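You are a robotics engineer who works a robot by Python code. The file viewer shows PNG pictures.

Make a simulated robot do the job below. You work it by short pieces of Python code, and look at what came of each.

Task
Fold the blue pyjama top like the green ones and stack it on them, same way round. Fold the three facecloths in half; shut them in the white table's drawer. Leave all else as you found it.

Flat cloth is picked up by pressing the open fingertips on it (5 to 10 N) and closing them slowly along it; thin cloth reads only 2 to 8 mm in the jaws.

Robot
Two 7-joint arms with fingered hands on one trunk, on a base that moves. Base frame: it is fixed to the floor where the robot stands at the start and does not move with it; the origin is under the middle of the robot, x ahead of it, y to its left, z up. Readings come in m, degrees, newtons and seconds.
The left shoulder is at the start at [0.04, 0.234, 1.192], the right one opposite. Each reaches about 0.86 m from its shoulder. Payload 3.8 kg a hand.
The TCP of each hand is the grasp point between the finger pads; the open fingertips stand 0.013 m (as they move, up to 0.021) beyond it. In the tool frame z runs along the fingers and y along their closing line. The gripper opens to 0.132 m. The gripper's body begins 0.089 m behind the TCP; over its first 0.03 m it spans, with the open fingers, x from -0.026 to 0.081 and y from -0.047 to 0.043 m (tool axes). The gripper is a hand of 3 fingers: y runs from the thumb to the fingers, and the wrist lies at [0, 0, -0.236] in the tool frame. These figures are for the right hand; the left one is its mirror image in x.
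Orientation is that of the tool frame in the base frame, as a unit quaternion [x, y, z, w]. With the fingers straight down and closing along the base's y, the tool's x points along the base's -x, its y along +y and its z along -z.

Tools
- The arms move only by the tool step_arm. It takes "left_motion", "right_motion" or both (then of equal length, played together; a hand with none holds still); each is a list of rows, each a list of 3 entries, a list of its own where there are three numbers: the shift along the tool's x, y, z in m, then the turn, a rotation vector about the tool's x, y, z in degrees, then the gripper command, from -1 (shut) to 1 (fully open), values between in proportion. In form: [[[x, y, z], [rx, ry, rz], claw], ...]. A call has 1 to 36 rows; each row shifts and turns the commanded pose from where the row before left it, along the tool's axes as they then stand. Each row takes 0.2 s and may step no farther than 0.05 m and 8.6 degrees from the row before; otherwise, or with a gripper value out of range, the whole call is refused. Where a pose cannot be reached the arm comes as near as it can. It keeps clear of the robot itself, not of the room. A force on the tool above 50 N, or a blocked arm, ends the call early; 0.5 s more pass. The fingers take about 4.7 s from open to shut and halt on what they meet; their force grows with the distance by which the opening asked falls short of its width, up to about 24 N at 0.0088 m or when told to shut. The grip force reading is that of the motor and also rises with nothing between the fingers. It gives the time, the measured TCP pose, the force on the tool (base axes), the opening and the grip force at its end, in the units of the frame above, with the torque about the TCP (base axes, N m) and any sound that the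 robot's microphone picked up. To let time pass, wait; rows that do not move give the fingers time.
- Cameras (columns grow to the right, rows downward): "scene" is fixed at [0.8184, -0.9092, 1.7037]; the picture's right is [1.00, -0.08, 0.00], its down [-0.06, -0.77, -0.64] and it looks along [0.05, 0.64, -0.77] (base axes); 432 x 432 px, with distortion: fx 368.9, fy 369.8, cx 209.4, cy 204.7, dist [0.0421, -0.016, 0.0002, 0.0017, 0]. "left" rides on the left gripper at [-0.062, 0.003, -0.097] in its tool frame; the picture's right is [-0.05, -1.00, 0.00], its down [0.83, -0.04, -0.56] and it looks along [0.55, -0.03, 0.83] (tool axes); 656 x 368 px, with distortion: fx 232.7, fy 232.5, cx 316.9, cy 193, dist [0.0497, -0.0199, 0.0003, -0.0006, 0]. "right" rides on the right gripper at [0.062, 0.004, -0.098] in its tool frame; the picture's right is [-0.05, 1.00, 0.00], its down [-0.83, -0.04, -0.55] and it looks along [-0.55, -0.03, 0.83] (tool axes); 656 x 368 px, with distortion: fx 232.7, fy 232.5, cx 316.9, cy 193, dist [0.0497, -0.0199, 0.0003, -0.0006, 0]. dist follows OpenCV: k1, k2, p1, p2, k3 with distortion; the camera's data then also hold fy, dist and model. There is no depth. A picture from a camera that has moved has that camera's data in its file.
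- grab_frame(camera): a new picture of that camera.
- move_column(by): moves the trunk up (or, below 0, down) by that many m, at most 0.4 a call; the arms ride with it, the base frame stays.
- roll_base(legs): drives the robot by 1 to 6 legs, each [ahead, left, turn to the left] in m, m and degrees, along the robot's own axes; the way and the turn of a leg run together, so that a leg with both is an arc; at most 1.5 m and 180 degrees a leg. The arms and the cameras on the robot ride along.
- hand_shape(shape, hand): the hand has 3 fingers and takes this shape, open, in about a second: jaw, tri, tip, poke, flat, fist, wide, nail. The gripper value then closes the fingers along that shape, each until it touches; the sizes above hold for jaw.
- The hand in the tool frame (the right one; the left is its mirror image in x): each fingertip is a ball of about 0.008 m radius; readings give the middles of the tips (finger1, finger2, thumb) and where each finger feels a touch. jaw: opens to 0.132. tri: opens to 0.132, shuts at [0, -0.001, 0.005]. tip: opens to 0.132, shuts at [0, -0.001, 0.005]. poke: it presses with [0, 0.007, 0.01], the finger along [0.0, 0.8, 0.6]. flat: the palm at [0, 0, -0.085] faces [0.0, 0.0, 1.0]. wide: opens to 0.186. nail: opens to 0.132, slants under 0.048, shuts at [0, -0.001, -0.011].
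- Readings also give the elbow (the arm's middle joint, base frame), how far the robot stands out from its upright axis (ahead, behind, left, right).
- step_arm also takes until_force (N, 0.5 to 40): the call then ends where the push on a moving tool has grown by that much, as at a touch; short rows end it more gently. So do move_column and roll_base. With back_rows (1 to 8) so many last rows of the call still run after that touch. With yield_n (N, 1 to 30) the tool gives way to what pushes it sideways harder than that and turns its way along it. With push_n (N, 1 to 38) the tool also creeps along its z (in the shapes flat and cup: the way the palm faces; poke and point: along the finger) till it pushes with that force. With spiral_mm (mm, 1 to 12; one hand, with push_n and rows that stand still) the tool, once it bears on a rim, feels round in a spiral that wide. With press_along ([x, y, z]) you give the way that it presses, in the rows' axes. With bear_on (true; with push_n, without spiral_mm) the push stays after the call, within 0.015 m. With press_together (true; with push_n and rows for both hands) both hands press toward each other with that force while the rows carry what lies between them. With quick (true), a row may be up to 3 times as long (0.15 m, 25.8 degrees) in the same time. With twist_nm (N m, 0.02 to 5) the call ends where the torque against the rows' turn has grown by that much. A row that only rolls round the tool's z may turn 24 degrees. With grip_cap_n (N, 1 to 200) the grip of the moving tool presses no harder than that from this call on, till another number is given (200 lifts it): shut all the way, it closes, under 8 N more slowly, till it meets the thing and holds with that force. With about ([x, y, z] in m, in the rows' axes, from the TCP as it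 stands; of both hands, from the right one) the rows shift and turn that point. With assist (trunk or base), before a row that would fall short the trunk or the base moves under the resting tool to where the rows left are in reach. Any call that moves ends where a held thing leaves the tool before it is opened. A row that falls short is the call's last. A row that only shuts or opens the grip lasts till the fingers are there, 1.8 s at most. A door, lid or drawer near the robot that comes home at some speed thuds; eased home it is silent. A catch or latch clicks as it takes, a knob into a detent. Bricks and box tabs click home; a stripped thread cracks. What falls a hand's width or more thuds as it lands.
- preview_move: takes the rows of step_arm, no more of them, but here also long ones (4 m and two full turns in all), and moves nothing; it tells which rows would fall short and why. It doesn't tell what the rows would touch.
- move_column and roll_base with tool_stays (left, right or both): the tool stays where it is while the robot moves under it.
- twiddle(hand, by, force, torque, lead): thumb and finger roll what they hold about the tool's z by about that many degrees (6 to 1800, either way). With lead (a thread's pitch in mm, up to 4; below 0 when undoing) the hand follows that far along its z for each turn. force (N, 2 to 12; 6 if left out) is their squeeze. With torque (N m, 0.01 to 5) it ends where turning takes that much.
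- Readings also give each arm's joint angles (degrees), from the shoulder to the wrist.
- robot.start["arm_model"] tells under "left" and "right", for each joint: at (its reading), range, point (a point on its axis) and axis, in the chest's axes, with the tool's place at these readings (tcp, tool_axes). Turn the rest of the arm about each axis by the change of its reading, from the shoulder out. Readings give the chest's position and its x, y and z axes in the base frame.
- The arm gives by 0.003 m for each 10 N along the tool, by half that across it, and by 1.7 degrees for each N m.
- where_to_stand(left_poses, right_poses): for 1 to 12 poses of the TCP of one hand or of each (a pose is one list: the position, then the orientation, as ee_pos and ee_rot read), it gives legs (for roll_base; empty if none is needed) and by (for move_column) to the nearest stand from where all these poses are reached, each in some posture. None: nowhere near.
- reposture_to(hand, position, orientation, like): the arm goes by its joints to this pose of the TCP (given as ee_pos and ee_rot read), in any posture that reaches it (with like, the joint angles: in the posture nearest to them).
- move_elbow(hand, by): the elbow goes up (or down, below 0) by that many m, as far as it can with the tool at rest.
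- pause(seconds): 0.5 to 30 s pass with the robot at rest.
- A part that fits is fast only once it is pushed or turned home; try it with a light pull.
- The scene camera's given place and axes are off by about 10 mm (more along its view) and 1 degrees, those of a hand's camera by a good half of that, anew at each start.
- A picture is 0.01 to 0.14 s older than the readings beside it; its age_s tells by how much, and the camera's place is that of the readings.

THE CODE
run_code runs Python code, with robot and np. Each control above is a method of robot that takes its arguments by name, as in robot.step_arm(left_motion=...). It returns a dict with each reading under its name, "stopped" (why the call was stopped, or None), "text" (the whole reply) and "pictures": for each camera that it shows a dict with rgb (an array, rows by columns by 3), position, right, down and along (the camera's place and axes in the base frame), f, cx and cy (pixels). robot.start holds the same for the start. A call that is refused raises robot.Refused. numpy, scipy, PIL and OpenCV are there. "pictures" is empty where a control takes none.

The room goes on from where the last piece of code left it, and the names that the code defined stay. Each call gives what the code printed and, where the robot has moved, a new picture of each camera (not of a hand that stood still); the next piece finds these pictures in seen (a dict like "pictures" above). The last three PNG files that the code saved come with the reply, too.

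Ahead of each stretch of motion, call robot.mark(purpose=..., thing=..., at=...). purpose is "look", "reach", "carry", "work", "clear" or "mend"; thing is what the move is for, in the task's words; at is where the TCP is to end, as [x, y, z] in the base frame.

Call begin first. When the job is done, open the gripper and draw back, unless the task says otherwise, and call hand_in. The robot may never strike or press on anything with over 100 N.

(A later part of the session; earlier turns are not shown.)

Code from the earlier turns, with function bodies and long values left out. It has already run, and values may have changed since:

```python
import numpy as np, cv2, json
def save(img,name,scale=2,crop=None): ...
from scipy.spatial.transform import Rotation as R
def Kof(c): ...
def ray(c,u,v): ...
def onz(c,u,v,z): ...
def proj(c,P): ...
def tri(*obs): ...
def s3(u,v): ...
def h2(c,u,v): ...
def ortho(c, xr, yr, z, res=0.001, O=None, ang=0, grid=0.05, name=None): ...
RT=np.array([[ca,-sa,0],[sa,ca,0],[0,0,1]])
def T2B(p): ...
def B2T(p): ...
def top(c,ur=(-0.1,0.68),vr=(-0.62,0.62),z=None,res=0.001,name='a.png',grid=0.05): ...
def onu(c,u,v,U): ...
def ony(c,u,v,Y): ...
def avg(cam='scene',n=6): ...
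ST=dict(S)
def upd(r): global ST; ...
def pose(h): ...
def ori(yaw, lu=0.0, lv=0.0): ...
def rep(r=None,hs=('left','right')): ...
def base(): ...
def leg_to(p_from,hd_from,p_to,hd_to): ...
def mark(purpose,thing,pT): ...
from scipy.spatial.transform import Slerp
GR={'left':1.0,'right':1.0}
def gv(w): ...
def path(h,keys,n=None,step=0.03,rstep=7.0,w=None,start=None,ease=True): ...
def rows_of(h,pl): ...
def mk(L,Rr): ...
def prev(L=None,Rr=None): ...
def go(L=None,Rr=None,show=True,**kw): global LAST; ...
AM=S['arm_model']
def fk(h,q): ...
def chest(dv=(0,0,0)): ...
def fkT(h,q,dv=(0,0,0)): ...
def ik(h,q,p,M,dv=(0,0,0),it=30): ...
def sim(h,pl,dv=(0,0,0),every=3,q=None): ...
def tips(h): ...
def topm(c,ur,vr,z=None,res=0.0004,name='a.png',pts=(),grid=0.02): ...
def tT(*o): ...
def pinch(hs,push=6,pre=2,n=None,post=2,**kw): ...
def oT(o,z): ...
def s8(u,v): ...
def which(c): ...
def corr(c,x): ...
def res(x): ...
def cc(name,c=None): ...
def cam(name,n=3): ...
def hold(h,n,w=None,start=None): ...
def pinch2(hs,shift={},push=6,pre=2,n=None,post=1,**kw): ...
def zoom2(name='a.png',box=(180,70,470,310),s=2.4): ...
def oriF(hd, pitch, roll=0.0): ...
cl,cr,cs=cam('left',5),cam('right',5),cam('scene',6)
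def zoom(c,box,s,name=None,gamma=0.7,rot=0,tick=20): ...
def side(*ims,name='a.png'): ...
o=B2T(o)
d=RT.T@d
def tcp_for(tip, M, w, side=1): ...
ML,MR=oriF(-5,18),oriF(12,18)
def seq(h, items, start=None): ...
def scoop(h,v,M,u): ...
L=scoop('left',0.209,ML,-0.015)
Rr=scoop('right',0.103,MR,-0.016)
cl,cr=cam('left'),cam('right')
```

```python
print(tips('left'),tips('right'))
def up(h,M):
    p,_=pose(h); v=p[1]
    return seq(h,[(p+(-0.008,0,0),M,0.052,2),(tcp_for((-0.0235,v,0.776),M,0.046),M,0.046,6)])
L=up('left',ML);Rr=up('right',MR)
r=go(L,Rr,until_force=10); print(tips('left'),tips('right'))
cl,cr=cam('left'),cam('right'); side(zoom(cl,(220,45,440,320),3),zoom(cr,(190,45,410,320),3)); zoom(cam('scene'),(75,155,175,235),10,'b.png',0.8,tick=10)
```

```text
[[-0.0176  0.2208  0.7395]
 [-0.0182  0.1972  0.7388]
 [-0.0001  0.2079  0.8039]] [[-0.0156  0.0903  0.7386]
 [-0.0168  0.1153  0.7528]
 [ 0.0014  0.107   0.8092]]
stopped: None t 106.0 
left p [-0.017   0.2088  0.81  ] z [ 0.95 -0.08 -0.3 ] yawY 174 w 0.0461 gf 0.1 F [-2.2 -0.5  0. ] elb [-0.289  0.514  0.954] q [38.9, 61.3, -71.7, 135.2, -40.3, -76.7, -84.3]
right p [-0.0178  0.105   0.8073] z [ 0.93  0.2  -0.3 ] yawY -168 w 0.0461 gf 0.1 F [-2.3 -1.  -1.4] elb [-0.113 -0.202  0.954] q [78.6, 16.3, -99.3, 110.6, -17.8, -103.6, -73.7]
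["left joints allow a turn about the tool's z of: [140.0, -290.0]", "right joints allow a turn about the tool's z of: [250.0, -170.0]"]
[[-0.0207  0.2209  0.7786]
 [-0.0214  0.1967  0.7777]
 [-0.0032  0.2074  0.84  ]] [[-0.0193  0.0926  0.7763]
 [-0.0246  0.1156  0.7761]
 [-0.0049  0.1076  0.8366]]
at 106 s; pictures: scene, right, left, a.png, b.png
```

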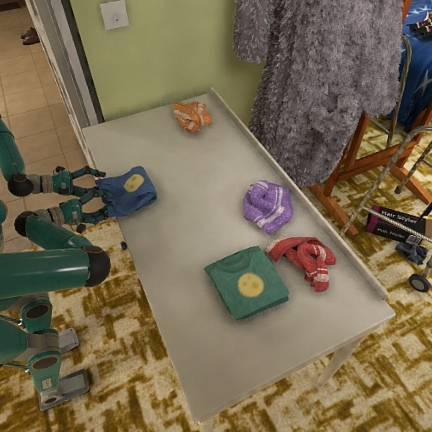

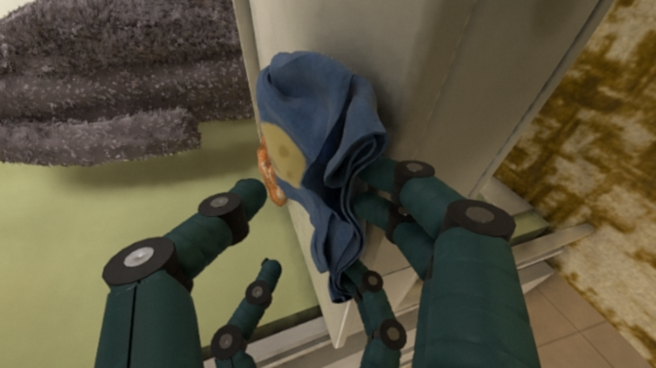

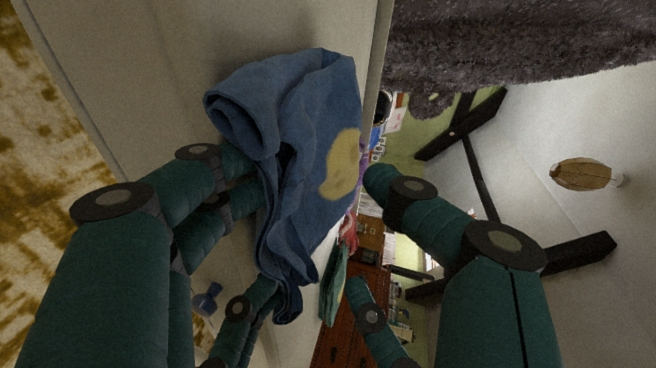

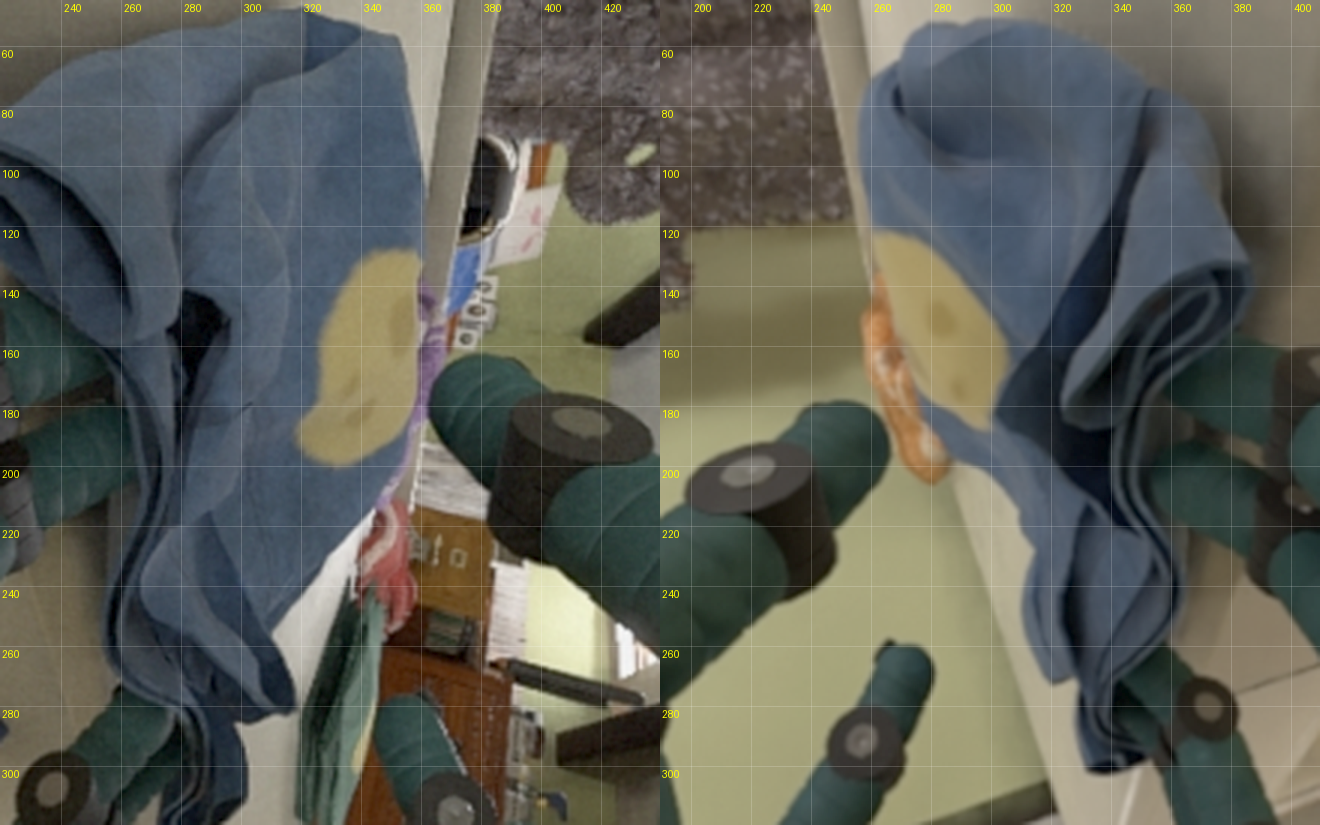

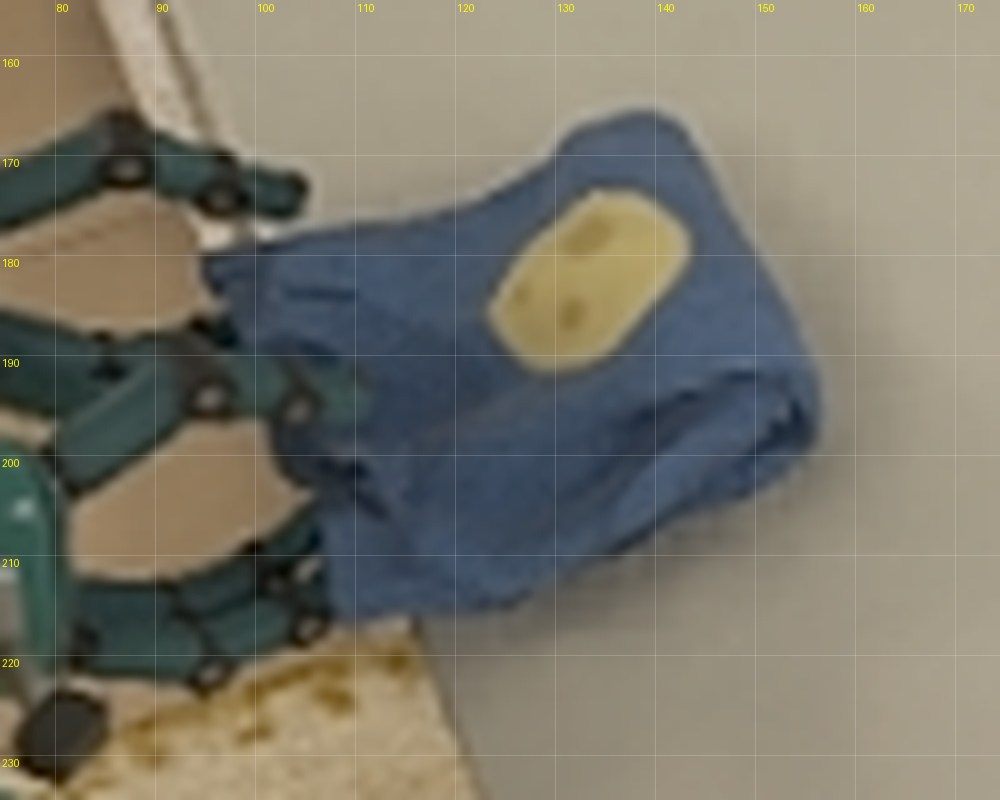

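```python
def clamp(h,M):
    v=pose(h)[0][1]
    return seq(h,[(tcp_for((-0.002,v,0.777),M,0.046),M,0.046,3),(tcp_for((-0.001,v,0.778),M,0.0),M,0.0,10),(tcp_for((-0.001,v,0.778),M,0.0),M,0.0,2)])
L=clamp('left',ML);Rr=clamp('right',MR)
r=go(L,Rr); print(tips('left'),tips('right'))
cl,cr=cam('left'),cam('right'); side(zoom(cl,(220,45,440,320),3),zoom(cr,(190,45,410,320),3)); zoom(cam('scene'),(75,155,175,235),10,'b.png',0.8,tick=10)
```

```text
stopped: None t 109.2 
left p [-0.0032  0.208   0.7872] z [ 0.95 -0.09 -0.3 ] yawY 175 w 0.0064 gf 23.2 F [-2.3 -0.8  0. ] elb [-0.288  0.509  0.947] q [38.9, 59.8, -71.5, 129.7, -41.1, -72.7, -81.7]
right p [-0.0031  0.1044  0.7875] z [ 0.93  0.2  -0.3 ] yawY -167 w 0.0084 gf 24.0 F [-2.6 -0.8 -0.9] elb [-0.117 -0.206  0.95 ] q [77.6, 16.6, -99.9, 106.3, -18.6, -99.4, -72.1]
["left joints allow a turn about the tool's z of: [140.0, -290.0]", "right joints allow a turn about the tool's z of: [250.0, -170.0]"]
[[-0.0011  0.2198  0.7773]
 [-0.0037  0.1966  0.78  ]
 [ 0.001   0.2078  0.7934]] [[ 0.0003  0.0933  0.7791]
 [-0.0048  0.1161  0.7795]
 [-0.0018  0.1045  0.7925]]
at 109 s; pictures: scene, right, left, a.png, b.png
```

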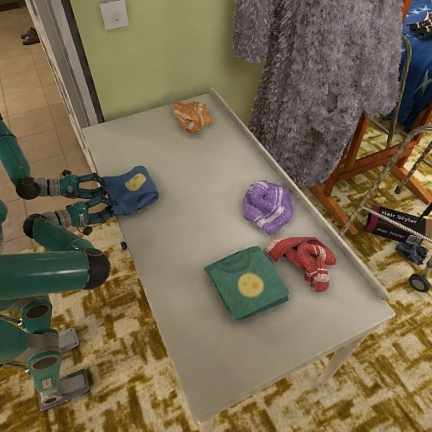

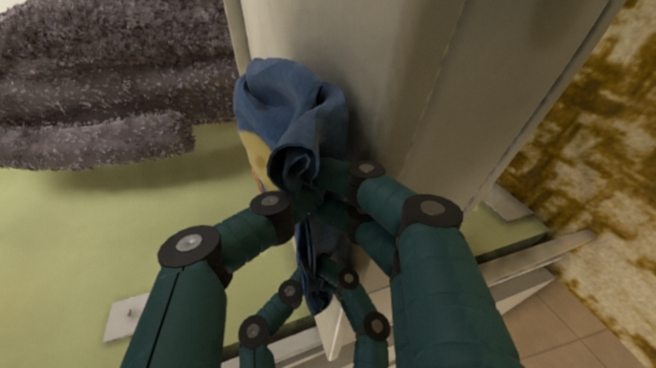

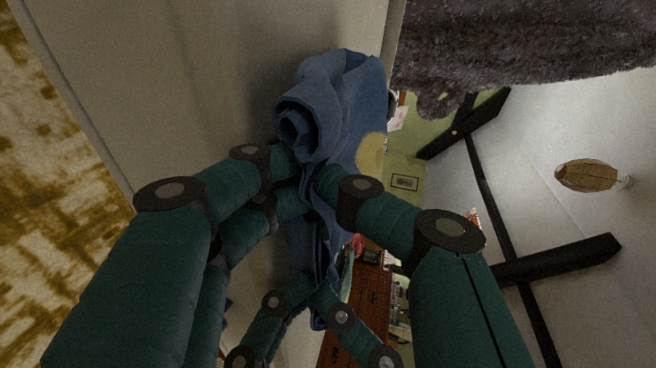

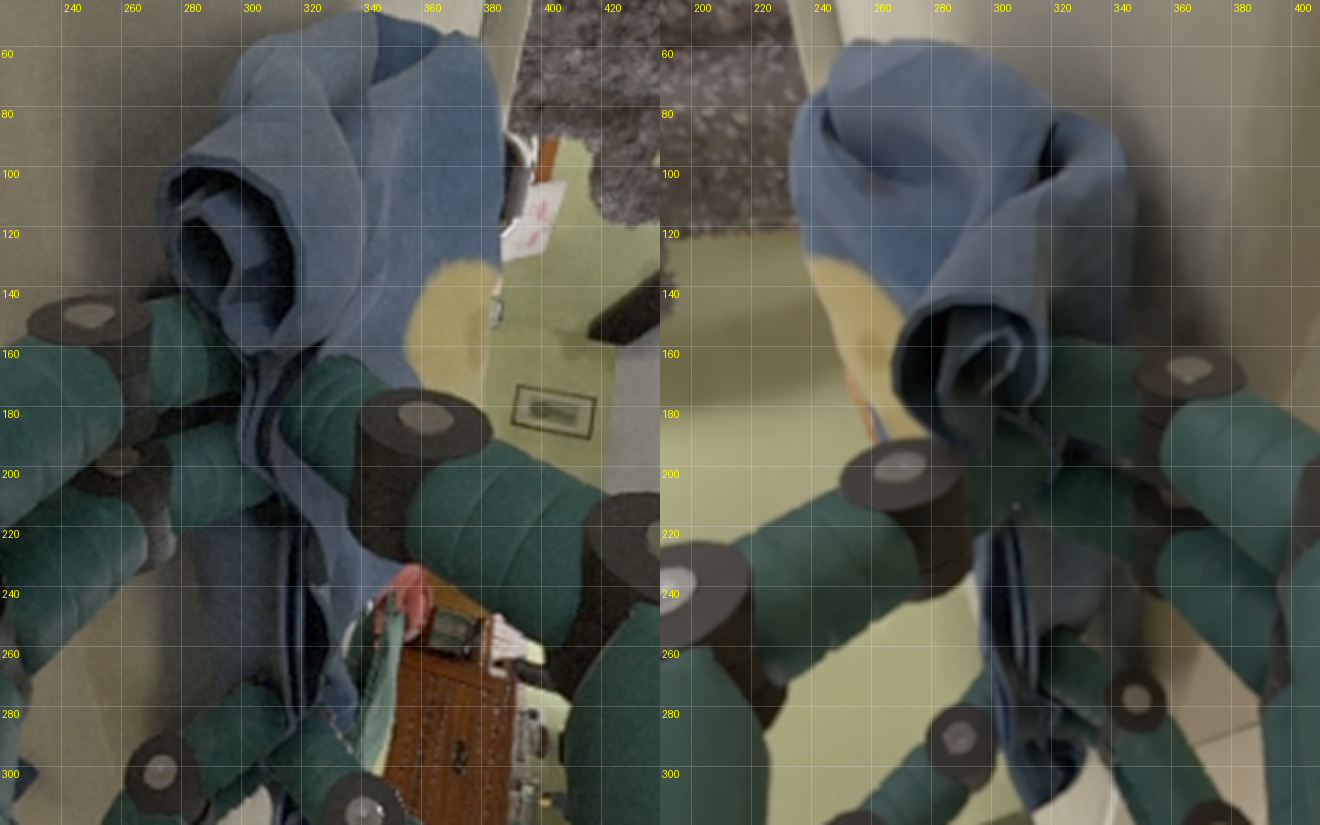

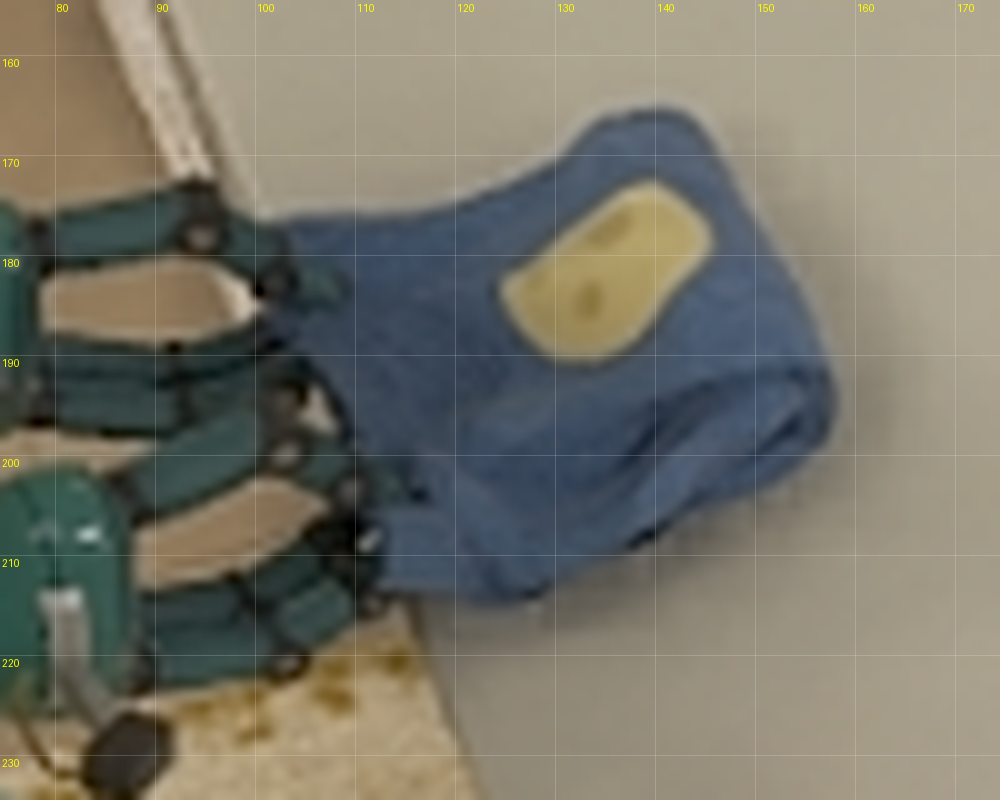

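```python
cl,cr=cam('left',8),cam('right',8); side(zoom(cl,(280,220,370,340),7,gamma=0.55),zoom(cr,(265,140,355,260),7,gamma=0.55))
```

```text
at 109 s; pictures: a.png
```

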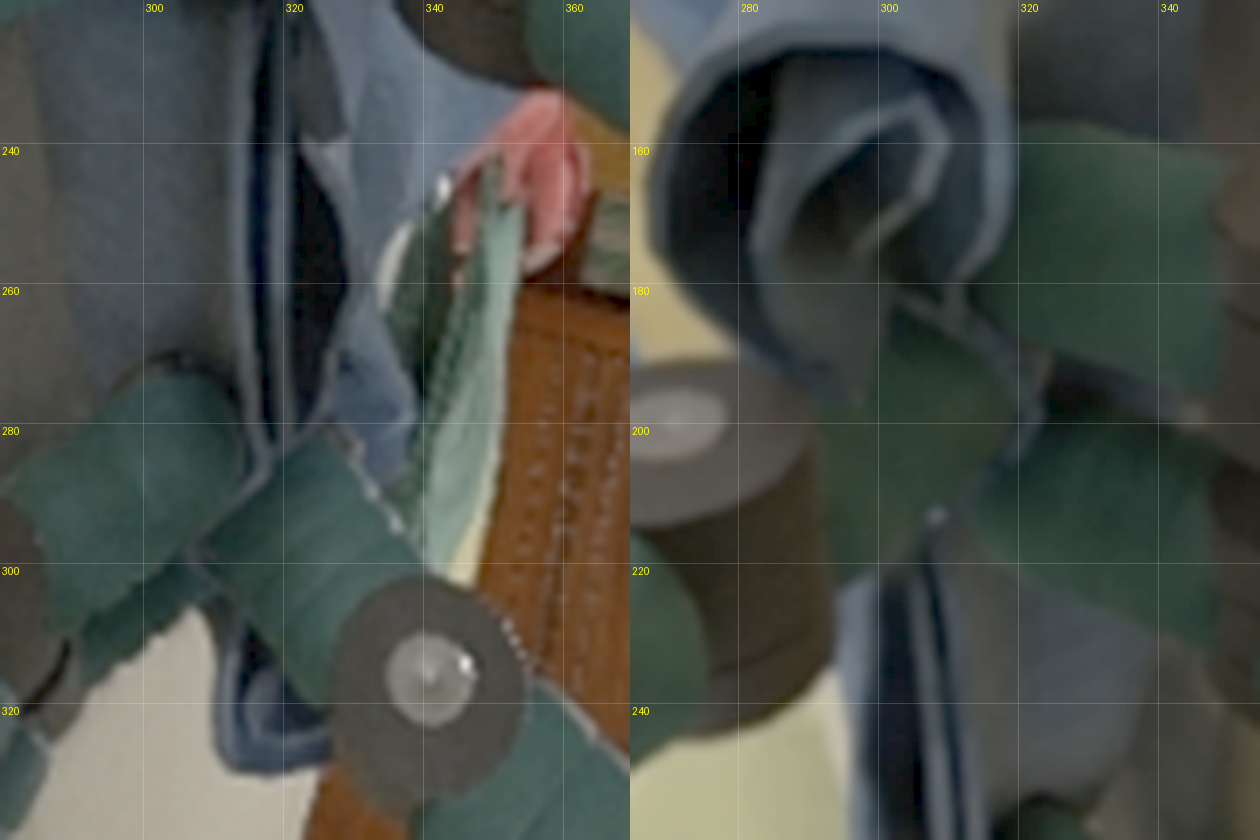

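```python
top(cam('scene',6),(0.1,0.45),(-0.5,-0.15),z=0.80,res=0.0004,name='a.png',grid=0.02)
def pair(c,hd,pitch,sep=0.104):
    a=np.radians(hd); l=np.array([-np.sin(a),np.cos(a),0]); c=np.array(c,float)
    return (c+l*sep/2,oriF(hd-5,pitch)),(c-l*sep/2,oriF(hd+12,pitch))
lay=[((0.255,-0.42,0.985),-90,55),((0.255,-0.37,0.965),-90,50),((0.255,-0.30,0.915),-90,40),((0.255,-0.252,0.835),-90,28)]
def toB(p,M): return list(T2B(p))+list(R.from_matrix(RT@M).as_quat())
w=robot.where_to_stand(left_poses=[toB(*pair(*k)[0]) for k in lay],right_poses=[toB(*pair(*k)[1]) for k in lay]); print(w['text'])
_chest=chest; VB=None
def chest(dv=(0,0,0)):
    c,C=_chest(dv)
    if VB is None: return c,C
    p,hd=base(); Z=R.from_euler('z',VB[2]-hd,degrees=True).as_matrix()
    return np.r_[VB[0],VB[1],0]+Z@(c-np.r_[p,0]),Z@C
def moved(p,M,vb):
    b,hd=base(); Z=R.from_euler('z',vb[2]-hd,degrees=True).as_matrix(); return np.r_[vb[0],vb[1],0]+Z@(p-np.r_[b,0]),Z@M
lift=[((0.03,0.156,0.86),0,32),((0.08,0.14,0.96),-10,48),((0.09,0.07,1.0),-30,55)]
vb=(-0.28,-0.04,-25)
for i,h in enumerate(('left','right')):
    VB=None; pl=path(h,[pair(*k)[i] for k in lift]); q=sim(h,pl,every=8)
    VB=vb; st=moved(pl[-1][0],pl[-1][1],vb); print('after base',st[0]); sim(h,path(h,[pair(*k)[i] for k in lay],start=st),q=q,every=4); VB=None
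```

```text
legs: [[0.375, -0.15, 0.0], [0.0, 0.0, -15.0]]
by: 0.0
0 [0.   0.21 0.8 ] err 0.000 elb [-0.28  0.51  0.96] wr [-0.22  0.23  0.88] [ 41.  61. -70. 132. -36. -73. -84.]
8 [0.1  0.18 0.98] err 0.000 elb [-0.17  0.5   1.13] wr [-0.04  0.23  1.16] [  85.   72.  -54.  123.   61.  -69. -128.]
11 [0.12 0.12 1.  ] err 0.000 elb [-0.13  0.45  1.14] wr [0.   0.19 1.19] [  93.   62.  -55.  111.   74.  -71. -145.]
after base [ 0.2722 -0.2046  1.    ]
0 [ 0.28 -0.23  1.  ] err 0.000 elb [0.2  0.18 1.14] wr [ 0.21 -0.11  1.19] [  95.   58.  -56.  106.   74.  -71. -148.]
4 [ 0.3  -0.39  1.  ] err 0.036 elb [0.18 0.03 1.15] wr [ 0.27 -0.25  1.19] [ 107.   33.  -66.   64.   88.  -62. -170.]
8 [ 0.31 -0.42  0.98] err 0.155 elb [ 0.15 -0.03  1.13] wr [ 0.32 -0.28  1.18] [ 106.   20.  -52.   37.   90.  -70. -170.]
12 [ 0.31 -0.32  0.93] err 0.139 elb [0.19 0.12 1.04] wr [ 0.32 -0.14  1.09] [  82.   41.  -46.   75.   90.  -58. -170.]
16 [ 0.31 -0.26  0.85] err 0.211 elb [0.13 0.18 0.93] wr [ 0.32 -0.05  0.96] [  57.   37.  -26.   79.   90.  -54. -170.]
17 [ 0.31 -0.25  0.84] err 0.223 elb [0.12 0.18 0.92] wr [ 0.32 -0.04  0.95] [  55.   36.  -23.   78.   90.  -55. -170.]
0 [0.  0.1 0.8] err 0.000 elb [-0.11 -0.21  0.96] wr [-0.22  0.06  0.88] [ 79.  18. -98. 108. -16. -99. -74.]
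8 [0.07 0.07 0.98] err 0.000 elb [-0.06 -0.2   1.08] wr [-0.08  0.09  1.16] [  97.   23.  -58.  104.   40. -111.  -90.]
11 [0.06 0.02 1.  ] err 0.000 elb [-0.06 -0.23  1.14] wr [-0.06  0.07  1.19] [ 105.   30.  -62.  104.   57. -113.  -75.]
after base [ 0.1861 -0.2629  1.    ]
0 [ 0.19 -0.29  1.  ] err 0.000 elb [-0.04 -0.45  1.14] wr [ 0.09 -0.19  1.19] [ 104.   33.  -62.  104.   57. -113.  -76.]
4 [ 0.2  -0.41  0.99] err 0.000 elb [-0.07 -0.49  1.14] wr [ 0.15 -0.29  1.19] [ 102.   40.  -62.   92.   55. -113.  -73.]
8 [ 0.2  -0.36  0.96] err 0.000 elb [-0.03 -0.43  1.15] wr [ 0.17 -0.21  1.14] [ 109.   30.  -78.   86.   60. -113.  -54.]
12 [ 0.2  -0.28  0.89] err 0.000 elb [ 0.   -0.33  1.12] wr [ 0.16 -0.09  1.03] [ 111.   10.  -93.   74.   59. -113.  -42.]
15 [ 0.2  -0.25  0.84] err 0.000 elb [-0.   -0.26  1.07] wr [ 0.16 -0.05  0.95] [ 106.   -3. -101.   59.   54. -112.  -41.]
at 109 s; pictures: scene, a.png
```

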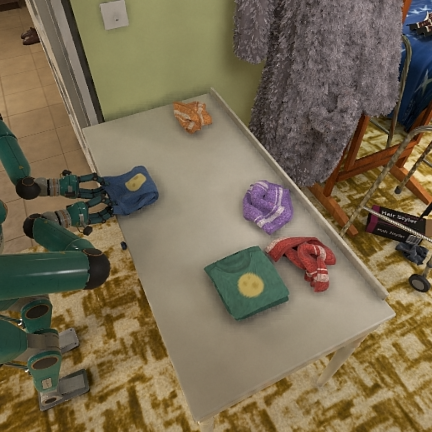

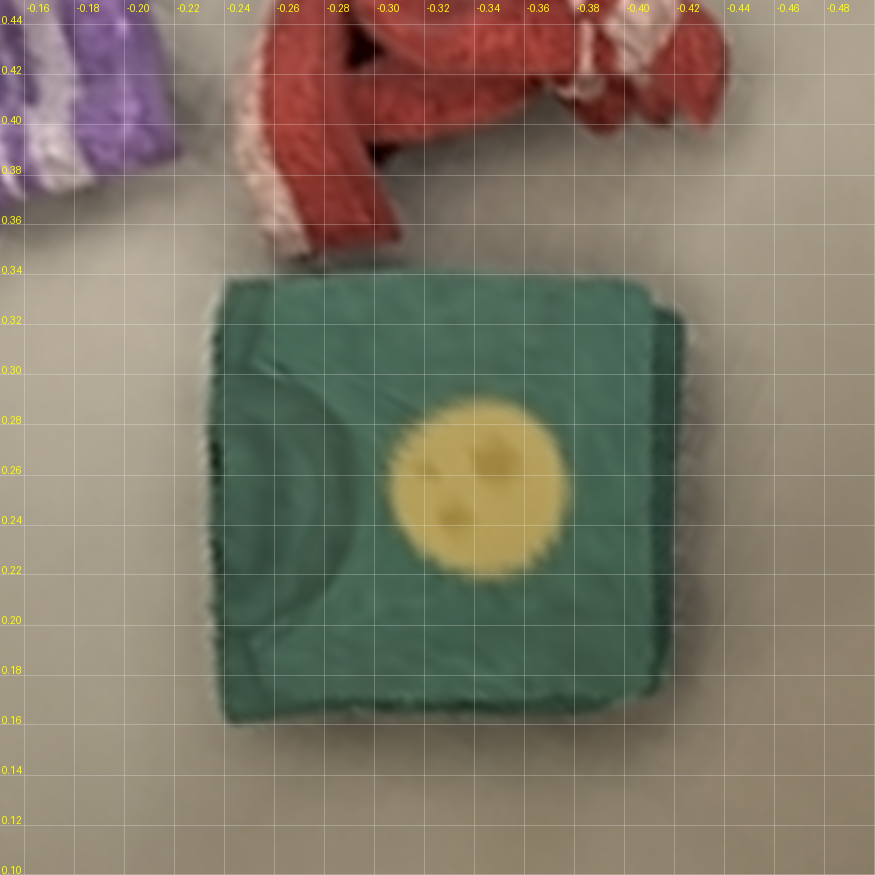

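```python
def ik(h,q,p,M,dv=(0,0,0),it=60):
    q=np.array(q,float); lo,hi=np.array(AM[h]['range']).T; lo=lo+3;hi=hi-3
    for k in range(it):
        P,N,pts,ax=fkT(h,q,dv); e=np.r_[p-P,0.2*R.from_matrix(M@N.T).as_rotvec()]
        if np.linalg.norm(e)<3e-4: break
        J=np.vstack([np.cross(ax,P-pts).T,0.2*ax.T])
        for _ in range(3):
            dq=np.degrees(J.T@np.linalg.solve(J@J.T+2e-4*np.eye(6),e)); b=((q>=hi-1e-6)&(dq>0))|((q<=lo+1e-6)&(dq<0))
            if not b.any(): break
            J[:,b]=0
        q=np.clip(q+dq*min(1,6/max(1e-6,np.abs(dq).max())),lo,hi)
    return q,np.linalg.norm(e),pts
def simq(h,pl,q=None):
    q=ST[h+'_joint angles'] if q is None else q; E=0;Q=[]
    for p,M,g in pl:
        q,e,pts=ik(h,q,p,M);E=max(E,e);Q.append(q)
    return q,E,np.array(Q)
lift=[((0.03,0.156,0.86),0,32),((0.08,0.14,0.96),-6,48),((0.09,0.10,1.0),-15,55)]
for vb in[(-0.28,-0.04,-25),(-0.28,-0.1,-25),(-0.29,-0.05,-40),(-0.29,0.03,-45),(-0.29,0.05,-55),(-0.29,-0.03,-50)]:
  for i,h in enumerate(('left','right')):
    VB=None; pl=path(h,[pair(*k)[i] for k in lift]); q,E0,_=simq(h,pl)
    VB=vb; st=moved(pl[-1][0],pl[-1][1],vb); q,E,Q=simq(h,path(h,[pair(*k)[i] for k in lay],start=st),q); VB=None
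    print(vb,h,st[0].round(2),'err %.3f'%E,Q.min(0).round(),Q.max(0).round())
```

```text
(-0.28, -0.04, -25) left [ 0.28 -0.17  1.  ] err 0.068 [  92.   34. -144.   67.   48.  -79. -169.] [ 130.   60.  -53.  113.   93.   33. -114.]
(-0.28, -0.04, -25) right [ 0.21 -0.25  1.  ] err 0.000 [  95.   -3. -102.   59.   49. -112.  -94.] [ 113.   41.  -52.  105.   62. -110.  -40.]
(-0.28, -0.1, -25) left [ 0.28 -0.23  1.  ] err 0.061 [  92.   43. -144.   78.   35.  -79. -169.] [ 135.   60.  -53.  113.   93.   32. -104.]
(-0.28, -0.1, -25) right [ 0.21 -0.31  1.  ] err 0.000 [  97.  -15. -104.   45.   49. -112.  -93.] [ 116.   36.  -54.  105.   67. -110.  -41.]
(-0.29, -0.05, -40) left [ 0.21 -0.32  1.  ] err 0.051 [  91.   55. -144.   83.   38.  -77. -169.] [ 131.   76.  -53.  112.   92.   27. -115.]
(-0.29, -0.05, -40) right [ 0.13 -0.38  1.  ] err 0.018 [  99.  -20.  -90.   39.   31. -112.  -94.] [ 109.   27.  -55.  101.   48. -104.  -58.]
(-0.29, 0.03, -45) left [ 0.19 -0.28  1.  ] err 0.052 [  91.   51. -144.   73.   59.  -77. -169.] [ 126.   71.  -53.  111.   91.   29. -132.]
(-0.29, 0.03, -45) right [ 0.1  -0.33  1.  ] err 0.006 [  99.  -20.  -90.   34.   24. -108.  -98.] [110.  28. -55. 100.  48. -97. -64.]
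(-0.29, 0.05, -55) left [ 0.13 -0.34  1.  ] err 0.044 [  86.   61. -144.   80.   36.  -77. -169.] [ 130.   87.  -52.  113.   92.   20. -112.]
(-0.29, 0.05, -55) right [ 0.03 -0.37  1.  ] err 0.031 [ 100.  -20.  -90.    6.   25. -108. -112.] [123.  26. -55.  99.  50. -80. -67.]
(-0.29, -0.03, -50) left [ 0.16 -0.38  1.  ] err 0.041 [  86.   65. -144.   90.   24.  -77. -169.] [ 134.   91.  -51.  113.   91.   24. -106.]
(-0.29, -0.03, -50) right [ 0.07 -0.42  1.  ] err 0.041 [ 100.  -20.  -93.   37.   34. -109.  -94.] [120.  25. -56.  99.  56. -95. -58.]
at 109 s; pictures: none, as the robot has not moved
```

```python
def pair(c,hd,pl,pr,sep=0.104):
    a=np.radians(hd); l=np.array([-np.sin(a),np.cos(a),0]); c=np.array(c,float)
    return (c+l*sep/2,oriF(hd-5,pl)),(c-l*sep/2,oriF(hd+12,pr))
def unmoved(p,M,vb):
    b,hd=base(); Z=R.from_euler('z',hd-vb[2],degrees=True).as_matrix(); return np.r_[b,0]+Z@(p-np.r_[vb[0],vb[1],0]),Z@M
lay=[((0.255,-0.42,0.985),-90,18,55),((0.255,-0.37,0.965),-90,20,50),((0.255,-0.30,0.915),-90,22,42),((0.255,-0.252,0.835),-90,25,32),((0.255,-0.19,0.835),-90,25,32)]
lift=[((0.03,0.156,0.86),0,20,28),((0.09,0.14,0.96),-6,18,42),((0.11,0.10,0.995),-15,16,48)]
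for vb in[(-0.28,-0.04,-25),(-0.26,-0.1,-15),(-0.29,0.0,-35),(-0.25,-0.03,-10)]:
  PL=[]
  for i,h in enumerate(('left','right')):
    VB=None; pl=path(h,[pair(*k)[i] for k in lift]); q,E0,_=simq(h,pl)
    VB=vb; st=moved(pl[-1][0],pl[-1][1],vb); p2=path(h,[pair(*k)[i] for k in lay],start=st,n=22); q,E,Q=simq(h,p2,q); VB=None
    print(vb,h,st[0].round(2),'err %.3f'%E,Q.min(0).round(),Q.max(0).round())
    PL.append(path(h,[pair(*k)[i] for k in lift],n=8)+[unmoved(p,M,vb)+(g,) for p,M,g in p2])
  r=robot.preview_move(**mk(*PL)); print(r['text'].split('left fingertips')[0])
```

```text
(-0.28, -0.04, -25) left [ 0.29 -0.18  0.99] err 0.000 [  72.   36. -113.   61.    7.  -55. -132.] [ 115.   66.  -58.  128.   41.   32. -102.]
(-0.28, -0.04, -25) right [ 0.23 -0.25  1.  ] err 0.000 [  94.  -12.  -98.   49.   42. -112.  -93.] [ 112.   41.  -54.  106.   62. -107.  -41.]
every row is in reach

(-0.26, -0.1, -15) left [ 0.33 -0.13  0.99] err 0.000 [  72.   32. -116.   64.    6.  -56. -130.] [ 116.   65.  -58.  129.   40.   36. -102.]
(-0.26, -0.1, -15) right [ 0.28 -0.22  1.  ] err 0.000 [  95.   -9. -106.   56.   42. -112.  -93.] [ 117.   52.  -55.  115.   77. -108.  -25.]
every row is in reach

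(-0.29, 0.0, -35) left [ 0.25 -0.23  0.99] err 0.000 [  72.   46. -110.   64.    7.  -54. -134.] [ 112.   72.  -58.  127.   39.   27. -102.]
(-0.29, 0.0, -35) right [ 0.17 -0.3   1.  ] err 0.003 [  98.  -20.  -90.   37.   32. -112.  -94.] [ 105.   31.  -55.  104.   42. -105.  -57.]
every row is in reach

(-0.25, -0.03, -10) left [ 0.34 -0.01  0.99] err 0.000 [  73.    8. -121.   36.    6.  -58. -130.] [ 119.   64.  -59.  129.   46.   40. -102.]
(-0.25, -0.03, -10) right [ 0.29 -0.11  0.99] err 0.000 [  87.   11. -107.   81.   42. -112.  -93.] [ 113.   69.  -51.  122.   77. -109.  -18.]
every row is in reach
at 109 s; pictures: scene
```

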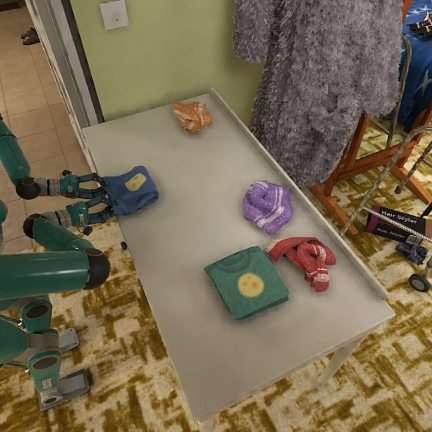

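```python
mark('carry','blue pyjama top',pair(*lift[-1])[0][0])
L=path('left',[pair(*k)[0] for k in lift],n=14); Rr=path('right',[pair(*k)[1] for k in lift],n=14)
r=go(L,Rr); zoom(cam('scene'),(60,100,200,240),7,'b.png',0.8,tick=20)
```

```text
stopped: None t 112.7 
left p [0.124  0.1496 0.9939] z [ 0.9  -0.32 -0.28] yawY 160 w 0.0064 gf 24.2 F [-1.6 -0.3  0. ] elb [-0.192  0.507  1.07 ] q [70.3, 69.2, -57.1, 131.2, 5.7, -57.3, -100.1]
right p [0.0975 0.0502 0.9944] z [ 0.66 -0.03 -0.75] yawY 177 w 0.007 gf 24.7 F [-1.  -0.6 -1. ] elb [-0.059 -0.236  1.113] q [101.1, 30.5, -61.6, 105.4, 44.9, -104.2, -91.1]
["left joints allow a turn about the tool's z of: [140.0, -250.0]", "right joints allow a turn about the tool's z of: [280.0, -100.0]"]
at 113 s; pictures: scene, right, left, b.png
```

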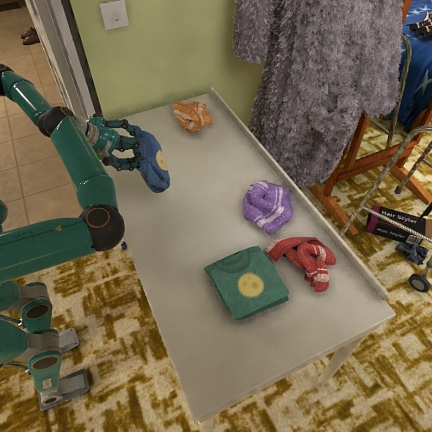

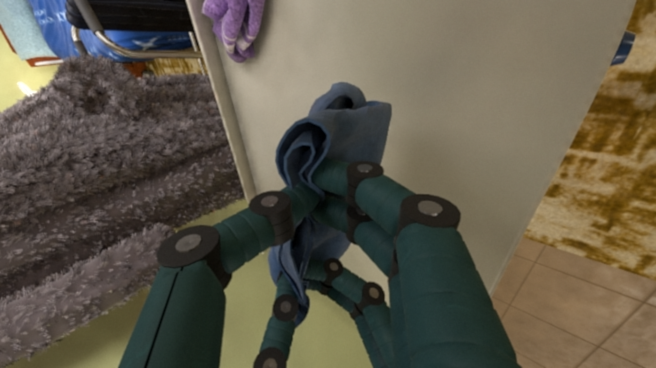

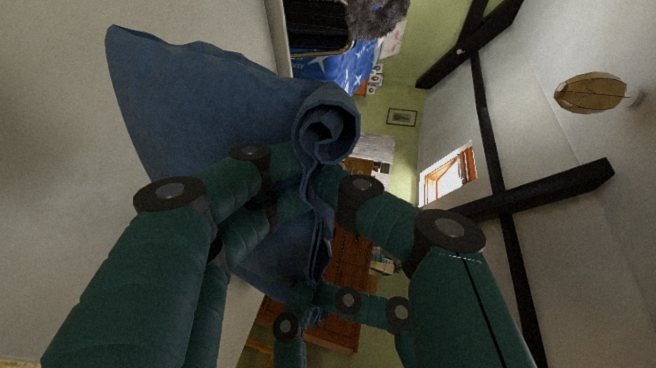

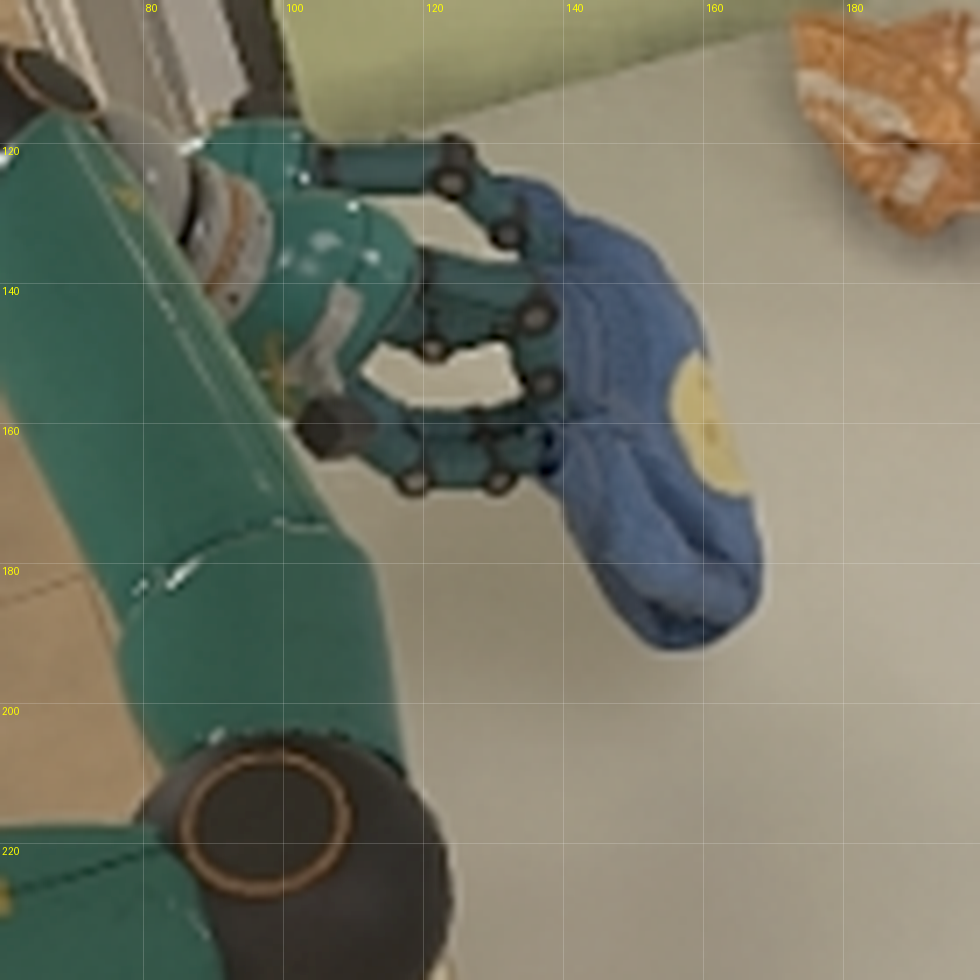

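```python
print('bottom',tT((cam('scene'),156,191),(cam('right'),340,84)))
vb=(-0.27,-0.07,-18)
mark('carry','blue pyjama top',(0.307,-0.38,0.985))
p,hd=base(); r=upd(robot.roll_base(legs=[leg_to(p,hd,vb[:2],vb[2])])); rep(r); print(base())
k=[((0.27,-0.29,1.0),-62,16,52),((0.255,-0.375,0.99),-90,18,55)]
L=path('left',[pair(*x)[0] for x in k],n=15); Rr=path('right',[pair(*x)[1] for x in k],n=15)
r=prev(L,Rr)
if 'every row' in r['text']: r=go(L,Rr); zoom(cam('scene'),(170,170,340,340),6,'b.png',0.8,tick=20)
```

```text
bottom (array([0.1292, 0.0085, 0.9064]), [0.0121, 0.0121])
stopped: None t 116.8 
left p [ 0.3208 -0.1325  0.9946] z [ 0.75 -0.6  -0.28] yawY 141 w 0.0064 gf 23.6 F [-2.  -0.2 -0.8] elb [0.136 0.307 1.071] q [70.3, 69.3, -57.1, 131.1, 5.7, -57.2, -100.1]
right p [ 0.2635 -0.2185  0.9945] z [ 0.62 -0.24 -0.75] yawY 158 w 0.007 gf 24.0 F [-1.2 -0.5 -1.1] elb [ 0.024 -0.44   1.113] q [101.1, 30.5, -61.6, 105.4, 44.9, -104.2, -91.2]
(array([-0.269 , -0.0728]), -18.2)
preview: every row is in reach
left fingertips at the last pose, as now bent (base frame): [[1.034, -0.455, 0.98], [1.01, -0.461, 0.982], [1.023, -0.462, 0.996]]
right fingertips at the last pose, as now bent (base frame): [[0.911, -0.497, 0.984], [0.931, -0.483, 0.983], [0.925, -0.497, 0.992]]
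stopped: None t 121.1 
left p [ 0.3073 -0.3755  0.9897] z [-0.08 -0.95 -0.31] yawY 85 w 0.0064 gf 24.4 F [-1.1 -0.6 -1.2] elb [0.189 0.088 1.179] q [114.3, 39.7, -107.3, 70.3, 29.9, 27.5, -109.8]
right p [ 0.2029 -0.3749  0.9909] z [ 0.12 -0.56 -0.82] yawY 102 w 0.0067 gf 23.7 F [ 0.7 -1.1  0.2] elb [-0.009 -0.471  1.242] q [123.6, 44.5, -92.4, 96.9, 82.9, -102.2, -44.7]
["left joints allow a turn about the tool's z of: [120.0, -300.0]", "right joints allow a turn about the tool's z of: [220.0, -120.0]"]
at 121 s; pictures: scene, right, left, b.png
```

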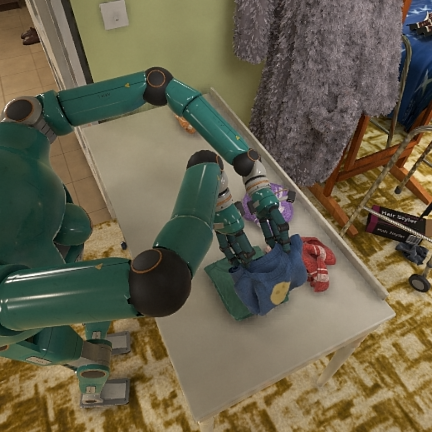

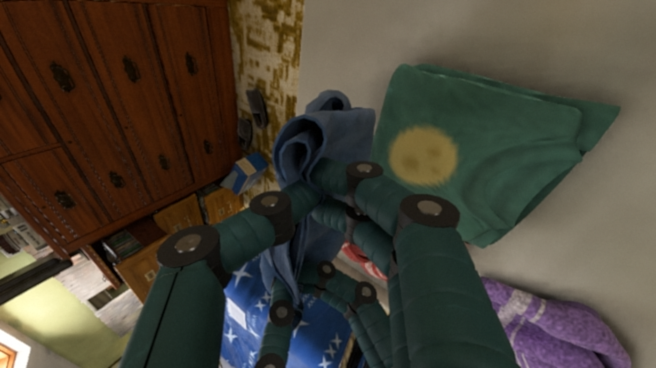

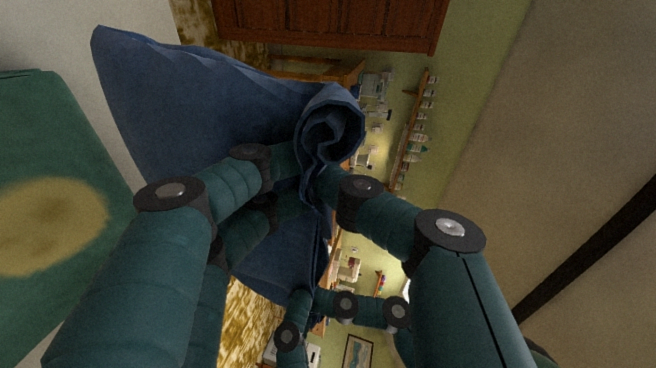

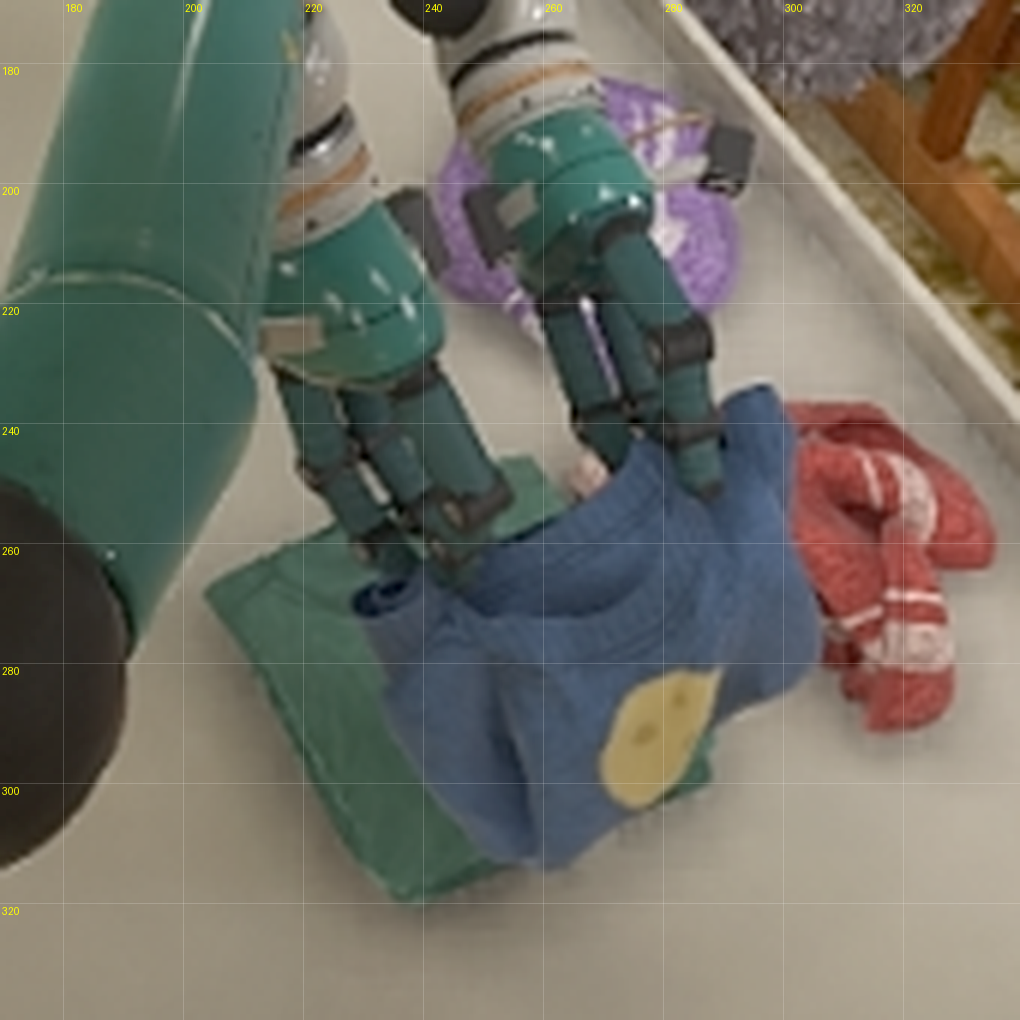

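```python
cl,cr,cs=cam('left'),cam('right'),cam('scene')
print(tT((cl,96,27),(cs,304,281)),tT((cr,333,91),(cs,261,313)),tT((cr,375,110),(cs,252,311)))
print('moon green',tT((cr,423,156),(cl,25,226)),'corner',tT((cr,402,66),(cs,238,319)),tT((cr,620,107),(cs,204,268)))
top(cr,(0.1,0.45),(-0.5,-0.15),z=0.80,res=0.0004,name='a.png',grid=0.02)
```

```text
(array([ 0.3656, -0.4109,  0.846 ]), [0.0048, 0.0048]) (array([ 0.2095, -0.4454,  0.8582]), [0.0119, 0.0119]) (array([ 0.2187, -0.4128,  0.8084]), [0.0008, 0.0008])
moon green (array([ 0.2531, -0.3413,  0.7945]), [0.0039, 0.0039]) corner (array([ 0.1787, -0.4069,  0.7837]), [0.0043, 0.0043]) (array([ 0.1633, -0.2364,  0.792 ]), [0.0016, 0.0016])
at 126 s; pictures: a.png
```

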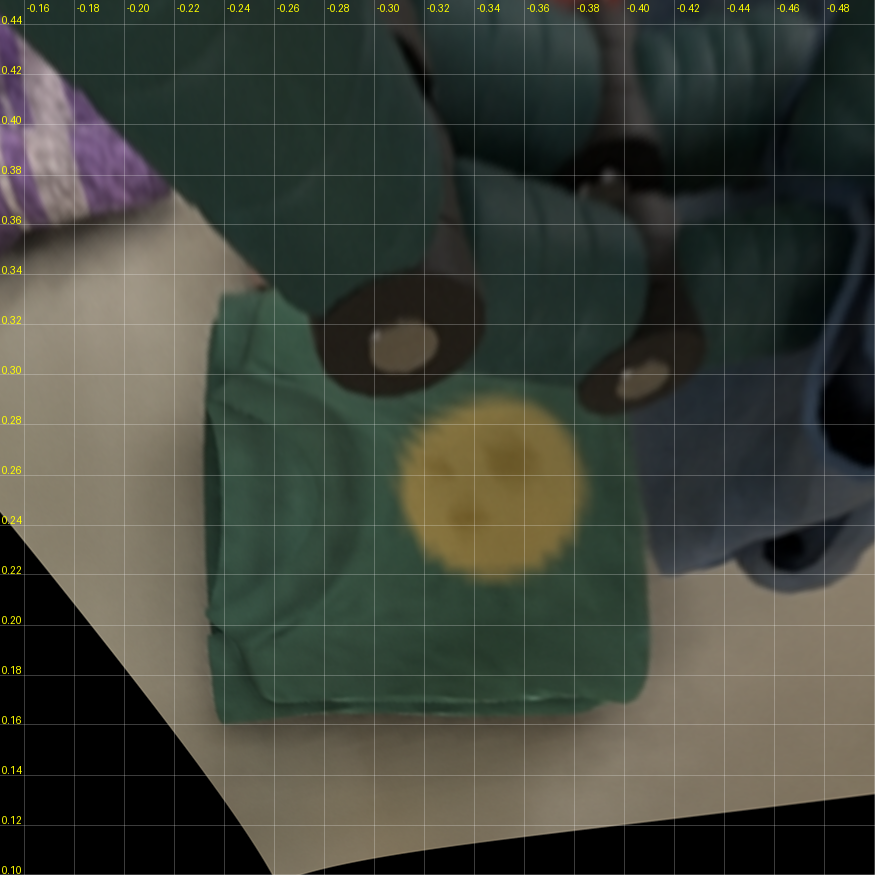

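```python
k=[((0.232,-0.357,0.955),-90,19,52),((0.238,-0.308,0.91),-90,21,43),((0.248,-0.268,0.86),-90,23,36),((0.252,-0.252,0.826),-90,25,32)]
mark('carry','blue pyjama top',pair(*k[-1])[0][0])
L=path('left',[pair(*x)[0] for x in k],n=16); Rr=path('right',[pair(*x)[1] for x in k],n=16)
r=prev(L,Rr)
if 'every row' in r['text']: r=go(L,Rr); cs=cam('scene'); zoom(cs,(180,200,320,340),7,'b.png',0.8,tick=20); top(cs,(0.1,0.45),(-0.5,-0.15),z=0.815,res=0.0004,name='a.png',grid=0.02)
```

```text
preview: every row is in reach
left fingertips at the last pose, as now bent (base frame): [[0.987, -0.34, 0.816], [0.964, -0.346, 0.818], [0.977, -0.347, 0.831]]
right fingertips at the last pose, as now bent (base frame): [[0.866, -0.386, 0.818], [0.886, -0.373, 0.818], [0.878, -0.382, 0.829]]
stopped: None t 129.5 
left p [ 0.3047 -0.2522  0.8258] z [-0.08 -0.91 -0.42] yawY 84 w 0.0064 gf 24.6 F [-1.3 -0.5  0.4] elb [0.192 0.158 1.106] q [98.2, 47.8, -109.4, 74.6, 27.5, 30.5, -125.2]
right p [ 0.1991 -0.2517  0.8262] z [ 0.18 -0.83 -0.53] yawY 102 w 0.0067 gf 23.8 F [ 0.6 -1.8  0.9] elb [ 0.045 -0.266  1.133] q [117.3, 1.5, -115.5, 71.3, 80.2, -102.1, -25.8]
["left joints allow a turn about the tool's z of: [100.0, -320.0]", "right joints allow a turn about the tool's z of: [200.0, -140.0]"]
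at 130 s; pictures: scene, right, left, b.png, a.png
```

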